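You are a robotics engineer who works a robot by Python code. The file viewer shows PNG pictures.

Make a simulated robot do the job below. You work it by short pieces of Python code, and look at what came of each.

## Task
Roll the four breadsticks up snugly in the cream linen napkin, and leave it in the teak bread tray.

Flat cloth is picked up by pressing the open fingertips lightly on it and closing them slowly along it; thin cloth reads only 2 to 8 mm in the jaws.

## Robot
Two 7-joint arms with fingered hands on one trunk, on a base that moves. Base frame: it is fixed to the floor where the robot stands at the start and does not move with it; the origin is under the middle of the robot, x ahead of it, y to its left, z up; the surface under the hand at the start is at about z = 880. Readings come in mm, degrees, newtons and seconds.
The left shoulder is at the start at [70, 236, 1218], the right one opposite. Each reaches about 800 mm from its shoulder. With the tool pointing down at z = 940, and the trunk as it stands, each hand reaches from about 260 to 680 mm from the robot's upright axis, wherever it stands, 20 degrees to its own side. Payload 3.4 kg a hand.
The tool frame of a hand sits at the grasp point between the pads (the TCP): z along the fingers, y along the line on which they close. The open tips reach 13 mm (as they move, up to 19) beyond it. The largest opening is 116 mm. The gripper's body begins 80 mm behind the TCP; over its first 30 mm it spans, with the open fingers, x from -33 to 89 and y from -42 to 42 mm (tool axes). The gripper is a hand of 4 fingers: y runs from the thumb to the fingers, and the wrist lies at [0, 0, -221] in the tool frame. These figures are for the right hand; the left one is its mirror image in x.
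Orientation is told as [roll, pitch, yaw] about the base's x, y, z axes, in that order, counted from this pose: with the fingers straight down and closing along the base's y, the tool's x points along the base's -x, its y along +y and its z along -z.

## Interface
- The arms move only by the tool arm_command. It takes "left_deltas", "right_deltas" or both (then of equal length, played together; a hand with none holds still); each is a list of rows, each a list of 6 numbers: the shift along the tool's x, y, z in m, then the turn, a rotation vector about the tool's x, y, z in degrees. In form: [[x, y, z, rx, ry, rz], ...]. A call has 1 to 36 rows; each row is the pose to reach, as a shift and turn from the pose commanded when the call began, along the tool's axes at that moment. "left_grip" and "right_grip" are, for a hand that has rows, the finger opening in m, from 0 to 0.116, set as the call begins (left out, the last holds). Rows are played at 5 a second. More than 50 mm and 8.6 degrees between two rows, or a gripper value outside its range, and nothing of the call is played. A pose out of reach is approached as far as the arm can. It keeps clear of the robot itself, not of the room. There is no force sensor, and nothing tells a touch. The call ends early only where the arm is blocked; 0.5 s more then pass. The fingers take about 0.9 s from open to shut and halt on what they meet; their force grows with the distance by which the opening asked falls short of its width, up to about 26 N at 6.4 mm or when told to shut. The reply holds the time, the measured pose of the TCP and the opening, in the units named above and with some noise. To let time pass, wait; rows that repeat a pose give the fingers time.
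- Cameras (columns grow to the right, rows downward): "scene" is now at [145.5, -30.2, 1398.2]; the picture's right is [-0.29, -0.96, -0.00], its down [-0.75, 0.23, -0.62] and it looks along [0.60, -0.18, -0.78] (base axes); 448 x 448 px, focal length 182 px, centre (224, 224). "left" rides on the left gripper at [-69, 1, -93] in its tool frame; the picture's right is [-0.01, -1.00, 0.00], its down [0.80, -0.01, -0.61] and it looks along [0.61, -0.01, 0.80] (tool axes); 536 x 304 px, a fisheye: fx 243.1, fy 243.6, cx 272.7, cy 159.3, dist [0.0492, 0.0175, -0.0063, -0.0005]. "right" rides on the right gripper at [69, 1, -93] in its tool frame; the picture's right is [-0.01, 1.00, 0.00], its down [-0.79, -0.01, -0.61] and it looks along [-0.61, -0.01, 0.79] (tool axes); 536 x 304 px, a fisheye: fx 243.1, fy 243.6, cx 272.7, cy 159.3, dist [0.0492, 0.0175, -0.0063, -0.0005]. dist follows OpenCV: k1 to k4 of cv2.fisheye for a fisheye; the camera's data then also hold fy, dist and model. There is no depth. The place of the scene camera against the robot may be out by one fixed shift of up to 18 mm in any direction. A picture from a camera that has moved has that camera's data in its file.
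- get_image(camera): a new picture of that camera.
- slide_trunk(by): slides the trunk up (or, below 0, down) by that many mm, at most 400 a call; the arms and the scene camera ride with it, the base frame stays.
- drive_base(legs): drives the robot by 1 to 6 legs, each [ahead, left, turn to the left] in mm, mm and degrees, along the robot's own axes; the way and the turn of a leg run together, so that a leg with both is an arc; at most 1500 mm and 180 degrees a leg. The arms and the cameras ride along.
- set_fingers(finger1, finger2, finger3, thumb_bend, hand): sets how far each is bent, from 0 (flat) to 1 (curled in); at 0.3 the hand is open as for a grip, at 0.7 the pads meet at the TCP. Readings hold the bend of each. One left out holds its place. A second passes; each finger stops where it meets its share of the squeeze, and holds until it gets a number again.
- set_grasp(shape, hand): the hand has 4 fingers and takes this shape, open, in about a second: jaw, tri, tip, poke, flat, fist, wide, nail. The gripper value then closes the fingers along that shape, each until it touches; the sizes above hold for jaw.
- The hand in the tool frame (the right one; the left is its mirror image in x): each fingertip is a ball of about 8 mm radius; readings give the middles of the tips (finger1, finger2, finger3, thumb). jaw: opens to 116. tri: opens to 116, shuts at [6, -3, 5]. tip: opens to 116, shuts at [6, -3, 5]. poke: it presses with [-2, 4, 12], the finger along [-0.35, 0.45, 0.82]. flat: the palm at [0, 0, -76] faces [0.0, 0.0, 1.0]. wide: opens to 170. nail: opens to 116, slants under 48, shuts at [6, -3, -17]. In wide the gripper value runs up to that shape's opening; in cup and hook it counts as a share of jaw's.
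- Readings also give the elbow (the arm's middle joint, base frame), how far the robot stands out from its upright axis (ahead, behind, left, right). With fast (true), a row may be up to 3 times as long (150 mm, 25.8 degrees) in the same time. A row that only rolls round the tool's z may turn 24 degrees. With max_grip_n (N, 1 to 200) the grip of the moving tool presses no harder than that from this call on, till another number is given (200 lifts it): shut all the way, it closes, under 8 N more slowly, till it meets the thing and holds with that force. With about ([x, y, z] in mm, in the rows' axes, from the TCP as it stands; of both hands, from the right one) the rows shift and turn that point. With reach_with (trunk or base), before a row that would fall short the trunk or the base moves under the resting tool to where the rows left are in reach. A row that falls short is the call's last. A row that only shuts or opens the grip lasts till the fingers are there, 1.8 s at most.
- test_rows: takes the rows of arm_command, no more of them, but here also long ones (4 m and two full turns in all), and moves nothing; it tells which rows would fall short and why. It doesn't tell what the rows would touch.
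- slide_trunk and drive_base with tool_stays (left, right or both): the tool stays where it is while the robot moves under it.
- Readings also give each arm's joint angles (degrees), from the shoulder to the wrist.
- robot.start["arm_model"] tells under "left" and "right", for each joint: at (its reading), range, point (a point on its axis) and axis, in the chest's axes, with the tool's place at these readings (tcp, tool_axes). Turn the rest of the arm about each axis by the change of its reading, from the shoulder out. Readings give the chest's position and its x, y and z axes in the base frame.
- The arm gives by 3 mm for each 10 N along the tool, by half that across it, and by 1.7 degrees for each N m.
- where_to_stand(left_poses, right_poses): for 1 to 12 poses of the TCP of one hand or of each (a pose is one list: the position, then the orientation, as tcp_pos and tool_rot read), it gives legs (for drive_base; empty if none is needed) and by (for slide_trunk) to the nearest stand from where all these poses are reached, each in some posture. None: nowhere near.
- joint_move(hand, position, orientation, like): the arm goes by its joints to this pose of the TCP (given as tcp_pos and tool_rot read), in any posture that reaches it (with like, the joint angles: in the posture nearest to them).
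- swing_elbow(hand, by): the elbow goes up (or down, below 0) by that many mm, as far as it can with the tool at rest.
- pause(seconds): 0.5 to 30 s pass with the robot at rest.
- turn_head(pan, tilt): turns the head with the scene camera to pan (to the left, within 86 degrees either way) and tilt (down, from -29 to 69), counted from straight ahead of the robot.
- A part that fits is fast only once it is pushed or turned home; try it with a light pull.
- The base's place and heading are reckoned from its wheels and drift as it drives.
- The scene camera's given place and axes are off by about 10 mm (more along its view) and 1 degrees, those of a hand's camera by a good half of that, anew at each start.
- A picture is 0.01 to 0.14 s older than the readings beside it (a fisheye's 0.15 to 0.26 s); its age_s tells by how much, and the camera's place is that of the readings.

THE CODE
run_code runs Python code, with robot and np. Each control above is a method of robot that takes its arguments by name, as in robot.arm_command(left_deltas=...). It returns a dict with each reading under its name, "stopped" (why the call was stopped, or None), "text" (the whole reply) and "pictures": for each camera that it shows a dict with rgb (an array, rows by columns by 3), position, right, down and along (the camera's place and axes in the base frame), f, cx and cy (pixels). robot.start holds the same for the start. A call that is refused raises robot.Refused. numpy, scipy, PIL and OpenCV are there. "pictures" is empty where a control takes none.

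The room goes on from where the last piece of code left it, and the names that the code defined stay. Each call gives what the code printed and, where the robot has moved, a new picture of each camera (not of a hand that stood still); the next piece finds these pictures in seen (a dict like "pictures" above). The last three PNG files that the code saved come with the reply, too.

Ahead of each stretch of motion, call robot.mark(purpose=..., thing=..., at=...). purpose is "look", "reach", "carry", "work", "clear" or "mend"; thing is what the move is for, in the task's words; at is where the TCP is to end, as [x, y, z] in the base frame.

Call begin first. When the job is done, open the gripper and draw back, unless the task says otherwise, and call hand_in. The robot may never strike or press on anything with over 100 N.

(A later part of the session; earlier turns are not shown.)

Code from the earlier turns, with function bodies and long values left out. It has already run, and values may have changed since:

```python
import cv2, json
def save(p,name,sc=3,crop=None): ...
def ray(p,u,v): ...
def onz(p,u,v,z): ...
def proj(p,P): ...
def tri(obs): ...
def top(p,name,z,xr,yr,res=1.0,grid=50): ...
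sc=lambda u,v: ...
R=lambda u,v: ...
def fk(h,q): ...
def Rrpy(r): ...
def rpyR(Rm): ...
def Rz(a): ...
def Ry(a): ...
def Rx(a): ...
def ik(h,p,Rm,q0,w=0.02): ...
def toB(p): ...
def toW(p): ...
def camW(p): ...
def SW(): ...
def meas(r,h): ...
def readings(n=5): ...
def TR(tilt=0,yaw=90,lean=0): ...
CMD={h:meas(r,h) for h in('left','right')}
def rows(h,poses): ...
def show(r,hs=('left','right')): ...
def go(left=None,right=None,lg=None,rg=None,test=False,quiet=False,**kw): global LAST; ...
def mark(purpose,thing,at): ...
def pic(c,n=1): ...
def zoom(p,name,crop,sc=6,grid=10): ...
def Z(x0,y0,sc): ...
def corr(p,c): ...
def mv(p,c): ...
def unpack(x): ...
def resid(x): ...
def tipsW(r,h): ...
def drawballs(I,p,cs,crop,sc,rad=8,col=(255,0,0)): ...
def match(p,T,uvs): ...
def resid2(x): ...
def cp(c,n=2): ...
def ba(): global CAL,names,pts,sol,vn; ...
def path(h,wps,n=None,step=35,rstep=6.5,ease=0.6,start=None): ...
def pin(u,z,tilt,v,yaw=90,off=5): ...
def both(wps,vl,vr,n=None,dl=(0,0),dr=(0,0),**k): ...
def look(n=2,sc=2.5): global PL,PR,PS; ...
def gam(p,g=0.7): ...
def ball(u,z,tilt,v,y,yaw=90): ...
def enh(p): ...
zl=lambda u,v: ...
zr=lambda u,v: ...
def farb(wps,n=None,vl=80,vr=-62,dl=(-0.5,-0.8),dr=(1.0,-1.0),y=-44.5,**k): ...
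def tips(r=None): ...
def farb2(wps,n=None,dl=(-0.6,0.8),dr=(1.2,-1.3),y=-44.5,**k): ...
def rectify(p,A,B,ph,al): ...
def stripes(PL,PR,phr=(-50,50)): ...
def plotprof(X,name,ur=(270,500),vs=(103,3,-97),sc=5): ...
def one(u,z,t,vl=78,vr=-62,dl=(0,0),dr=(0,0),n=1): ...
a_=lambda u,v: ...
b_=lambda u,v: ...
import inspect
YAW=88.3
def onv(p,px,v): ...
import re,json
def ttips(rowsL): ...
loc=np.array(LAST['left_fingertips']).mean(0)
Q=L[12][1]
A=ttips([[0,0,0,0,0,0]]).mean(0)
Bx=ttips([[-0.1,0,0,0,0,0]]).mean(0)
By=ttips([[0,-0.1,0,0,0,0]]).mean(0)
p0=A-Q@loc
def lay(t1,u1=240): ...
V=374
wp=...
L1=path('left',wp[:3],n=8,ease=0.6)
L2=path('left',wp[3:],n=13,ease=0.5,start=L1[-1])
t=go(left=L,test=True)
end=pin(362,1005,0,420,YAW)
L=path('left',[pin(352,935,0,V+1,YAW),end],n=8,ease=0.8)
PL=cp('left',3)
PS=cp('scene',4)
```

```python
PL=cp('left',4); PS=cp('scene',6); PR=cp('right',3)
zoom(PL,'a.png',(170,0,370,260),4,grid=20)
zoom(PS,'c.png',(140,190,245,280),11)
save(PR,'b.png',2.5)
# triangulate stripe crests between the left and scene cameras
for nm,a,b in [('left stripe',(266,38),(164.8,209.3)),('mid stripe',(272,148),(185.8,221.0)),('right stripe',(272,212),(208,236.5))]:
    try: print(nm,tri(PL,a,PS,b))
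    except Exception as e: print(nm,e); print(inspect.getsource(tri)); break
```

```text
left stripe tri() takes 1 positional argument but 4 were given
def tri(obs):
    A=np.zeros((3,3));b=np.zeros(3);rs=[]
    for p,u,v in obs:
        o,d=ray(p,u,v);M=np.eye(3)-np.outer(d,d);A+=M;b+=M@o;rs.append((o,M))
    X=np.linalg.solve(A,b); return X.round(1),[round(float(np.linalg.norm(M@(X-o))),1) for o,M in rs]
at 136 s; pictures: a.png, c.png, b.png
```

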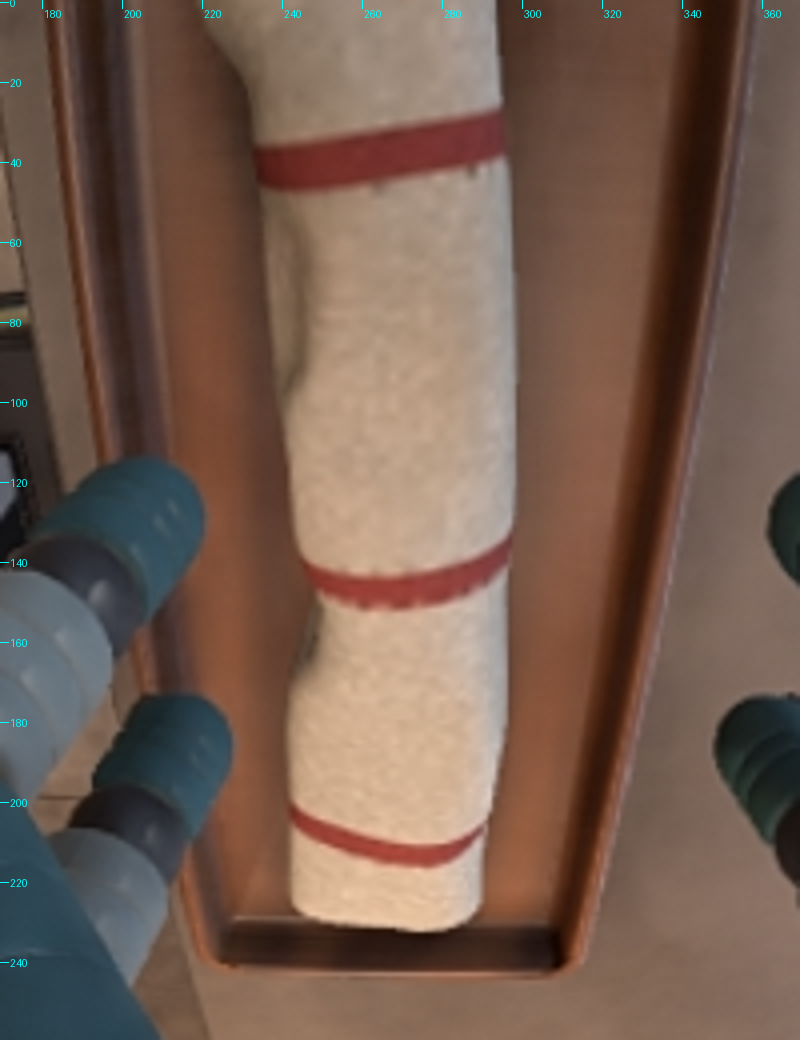

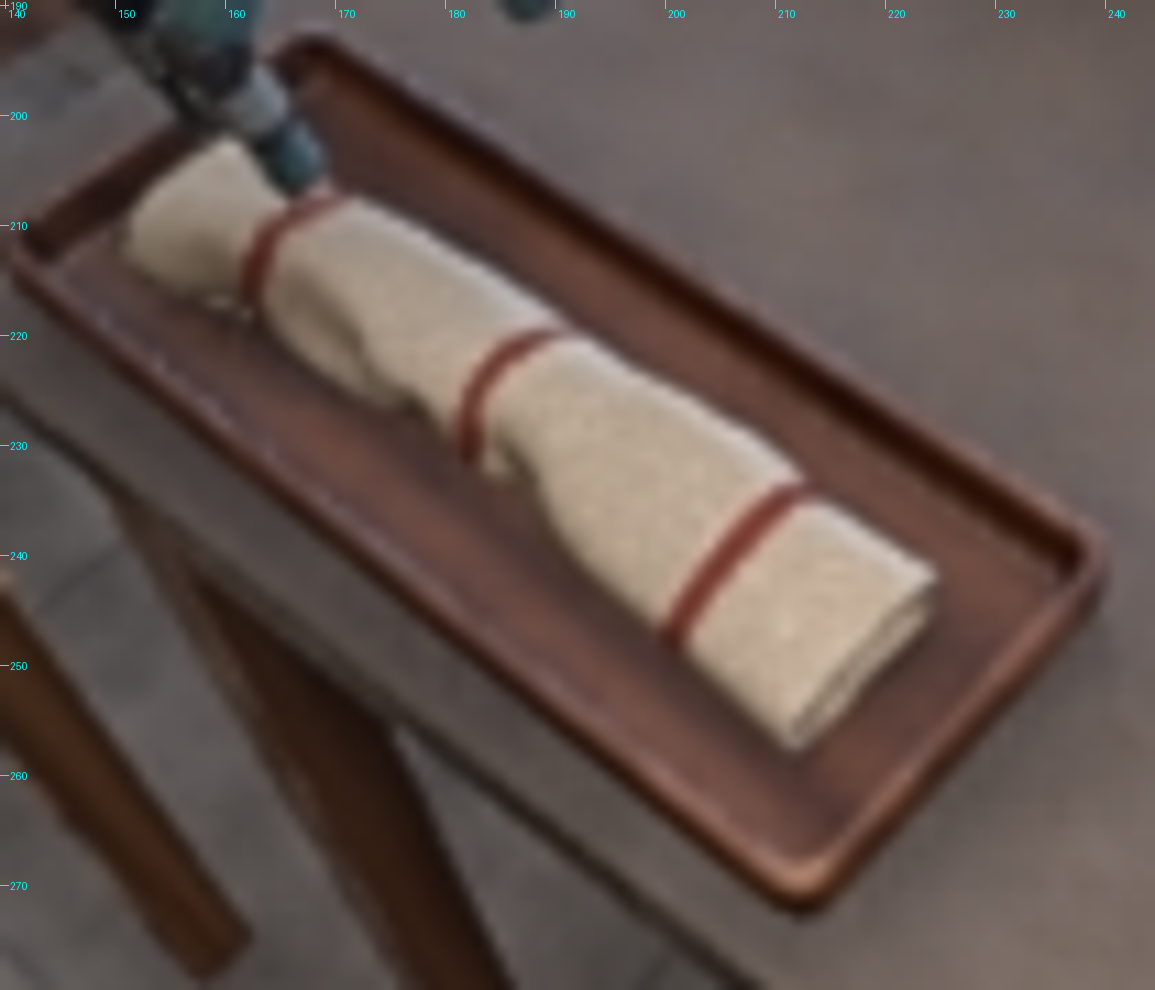

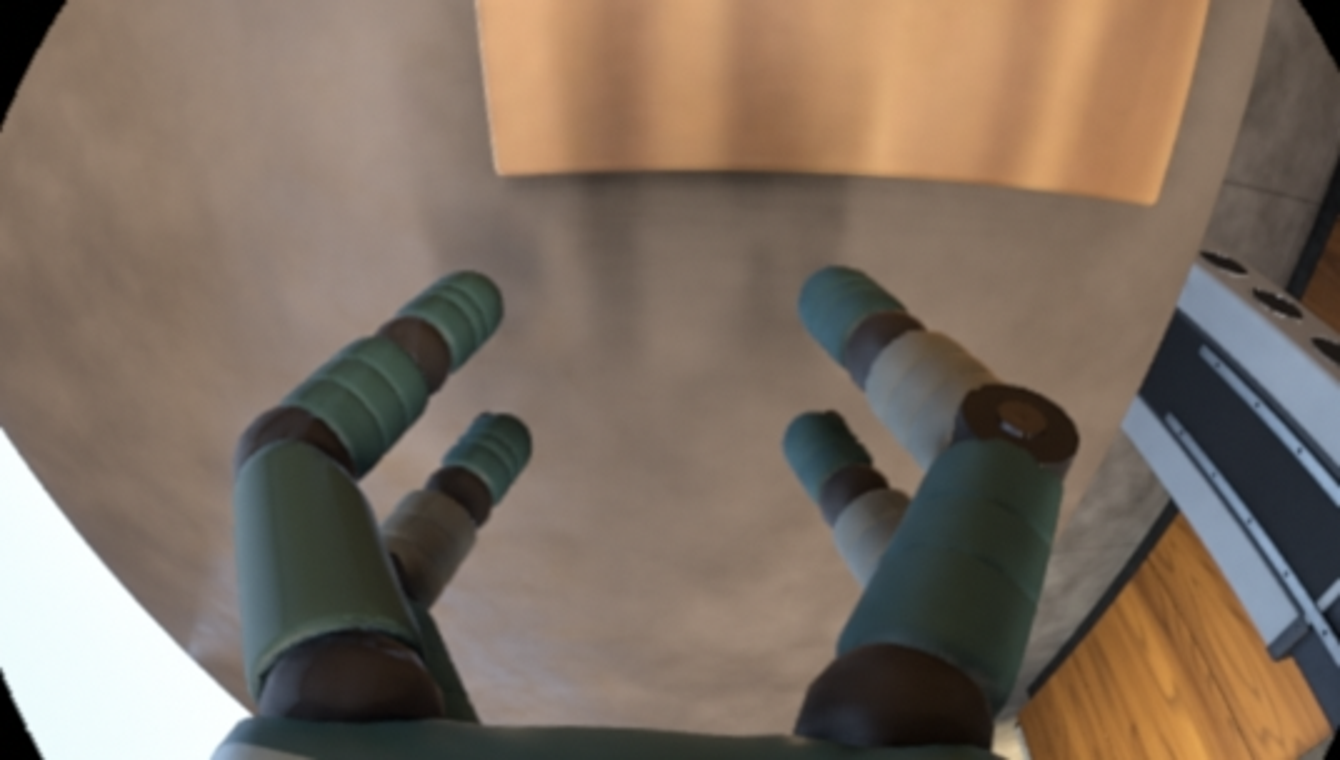

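```python
A0=PL['rgb'].astype(float)
r=robot.pause(seconds=2)
PL=cp('left',4); PS=cp('scene',4)
g=lambda a:cv2.cvtColor(a.astype(np.uint8),cv2.COLOR_RGB2GRAY)
fl=cv2.calcOpticalFlowFarneback(g(A0),g(PL['rgb']),None,0.5,3,15,3,5,1.2,0)
print('flow px on roll: mean, max',np.linalg.norm(fl[0:232,238:298],axis=2).mean().round(2),np.linalg.norm(fl[0:232,238:298],axis=2).max().round(2))
for nm,a,b in [('left',(234,42),(295,33)),('mid',(245,142),(297,135)),('right',(242,202),(290,206))]:
    print(nm,'width',np.linalg.norm(onz(PL,*a,900)-onz(PL,*b,900)).round(1))
print(r['left_finger_gap'],r['right_finger_gap'])
save(PS,'c.png',2.5)
```

```text
flow px on roll: mean, max 1.29 2.87
left width 49.8
mid width 52.0
right width 59.2
70.2 59.7
at 138 s; pictures: scene, c.png
```

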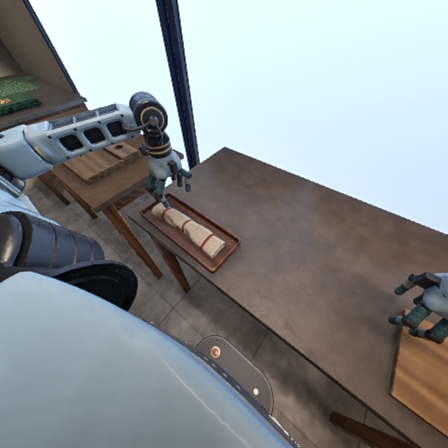

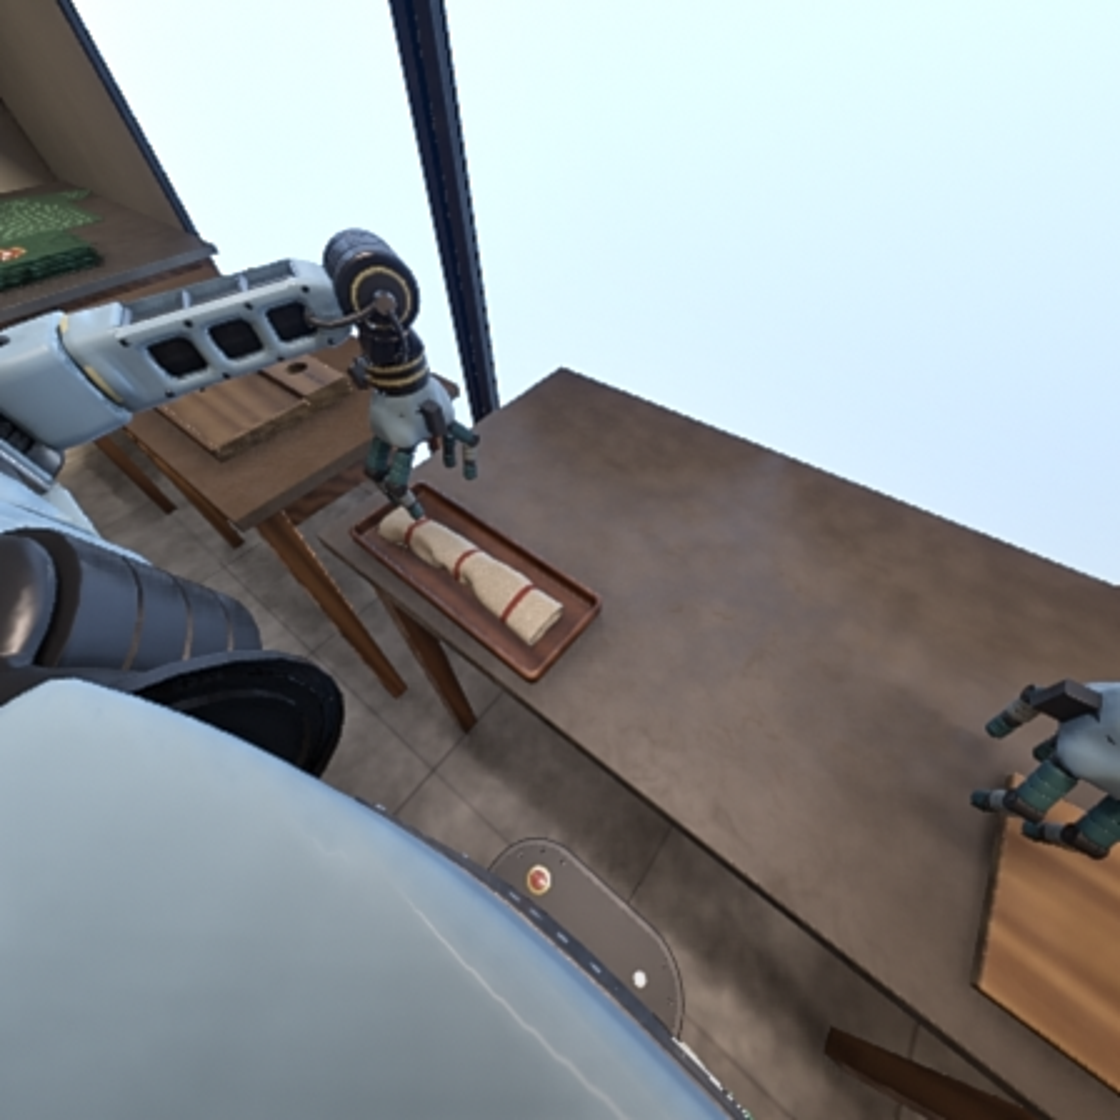

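```python
print('roll flow',fl[25:50,240:290].mean((0,1)).round(2),fl[138:155,250:292].mean((0,1)).round(2),fl[200:218,246:286].mean((0,1)).round(2))
print('tray end flow',fl[228:246,215:232].mean((0,1)).round(2),fl[228:246,302:318].mean((0,1)).round(2),'far rim',fl[30:50,335:356].mean((0,1)).round(2),'near rim',fl[30:50,180:200].mean((0,1)).round(2))
zoom(PL,'a.png',(170,0,370,260),4,grid=20)
zoom(PS,'c.png',(140,190,245,280),11)
```

```text
roll flow [-0.31  1.64] [-0.35  1.29] [-0.21  0.94]
tray end flow [-0.02  0.67] [-0.24  0.68] far rim [-0.34  0.26] near rim [-0.34  1.15]
at 138 s; pictures: a.png, c.png
```

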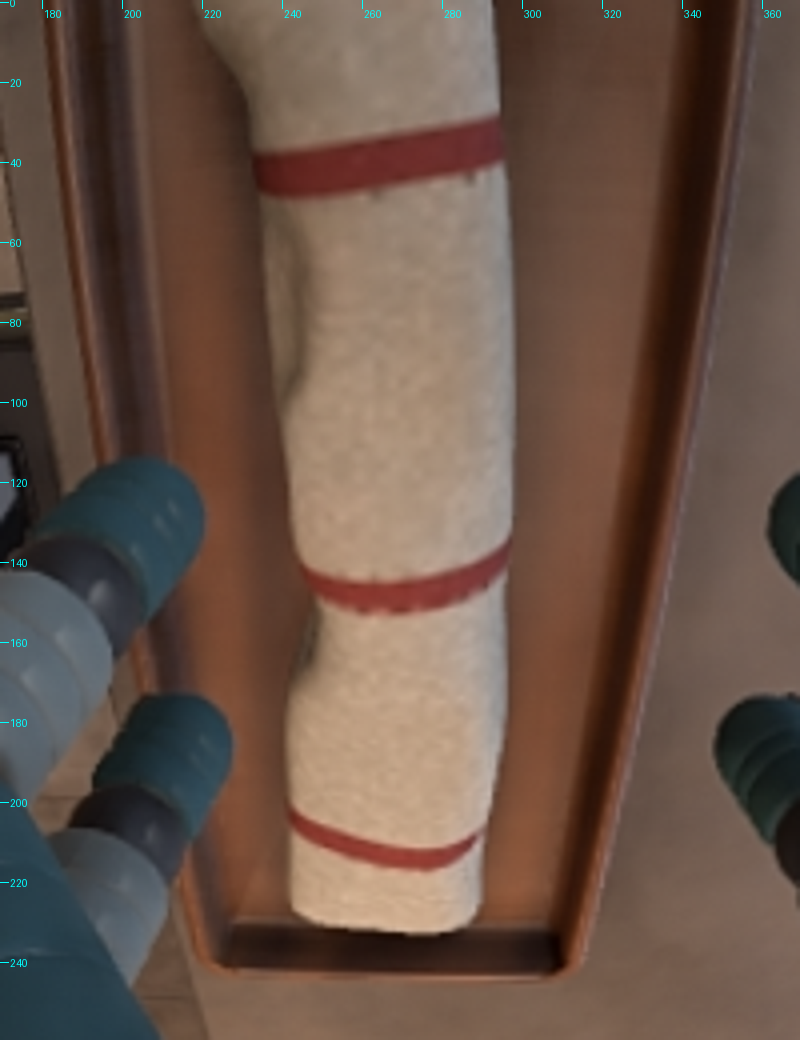

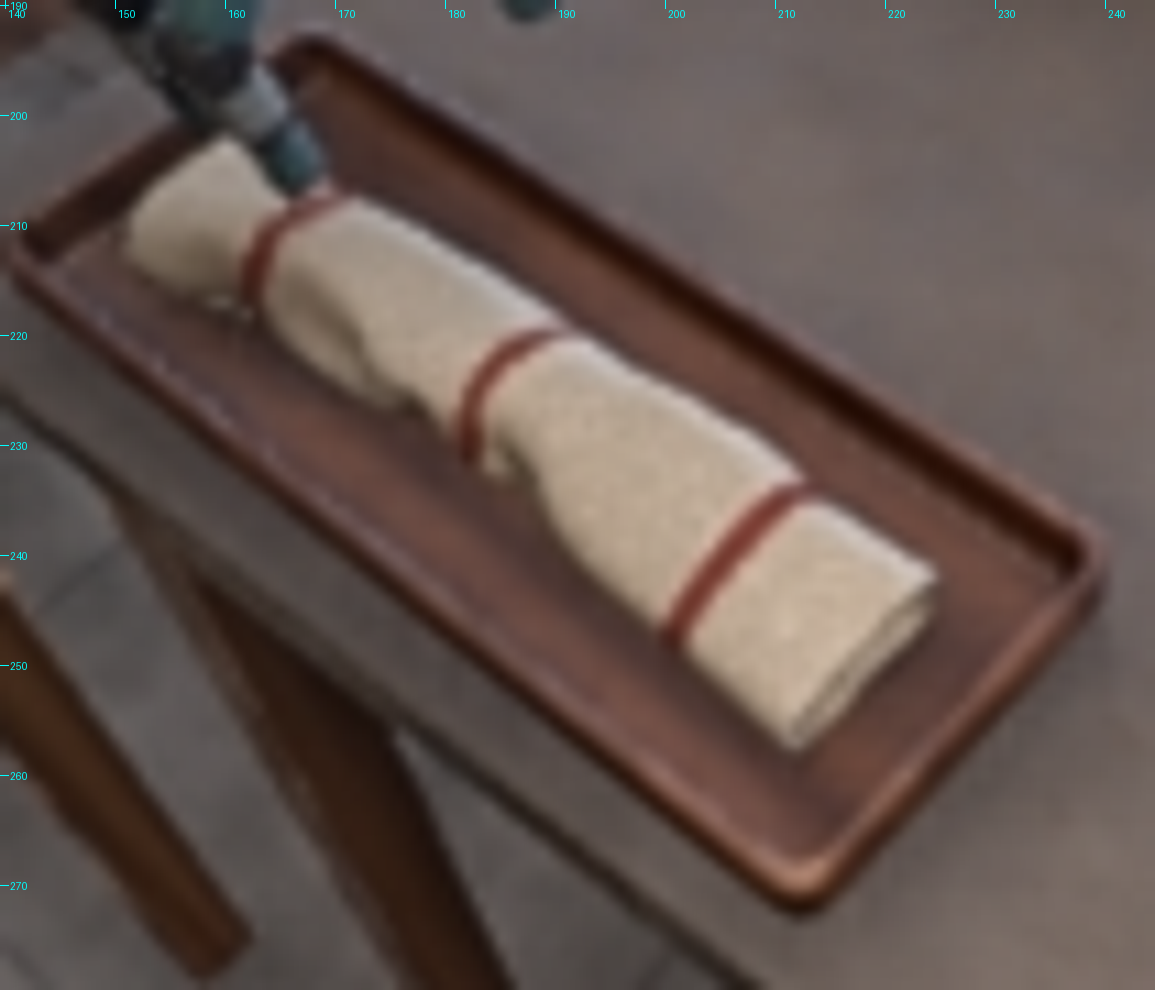

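Request:
hand_in()

```text
Handed in.
```

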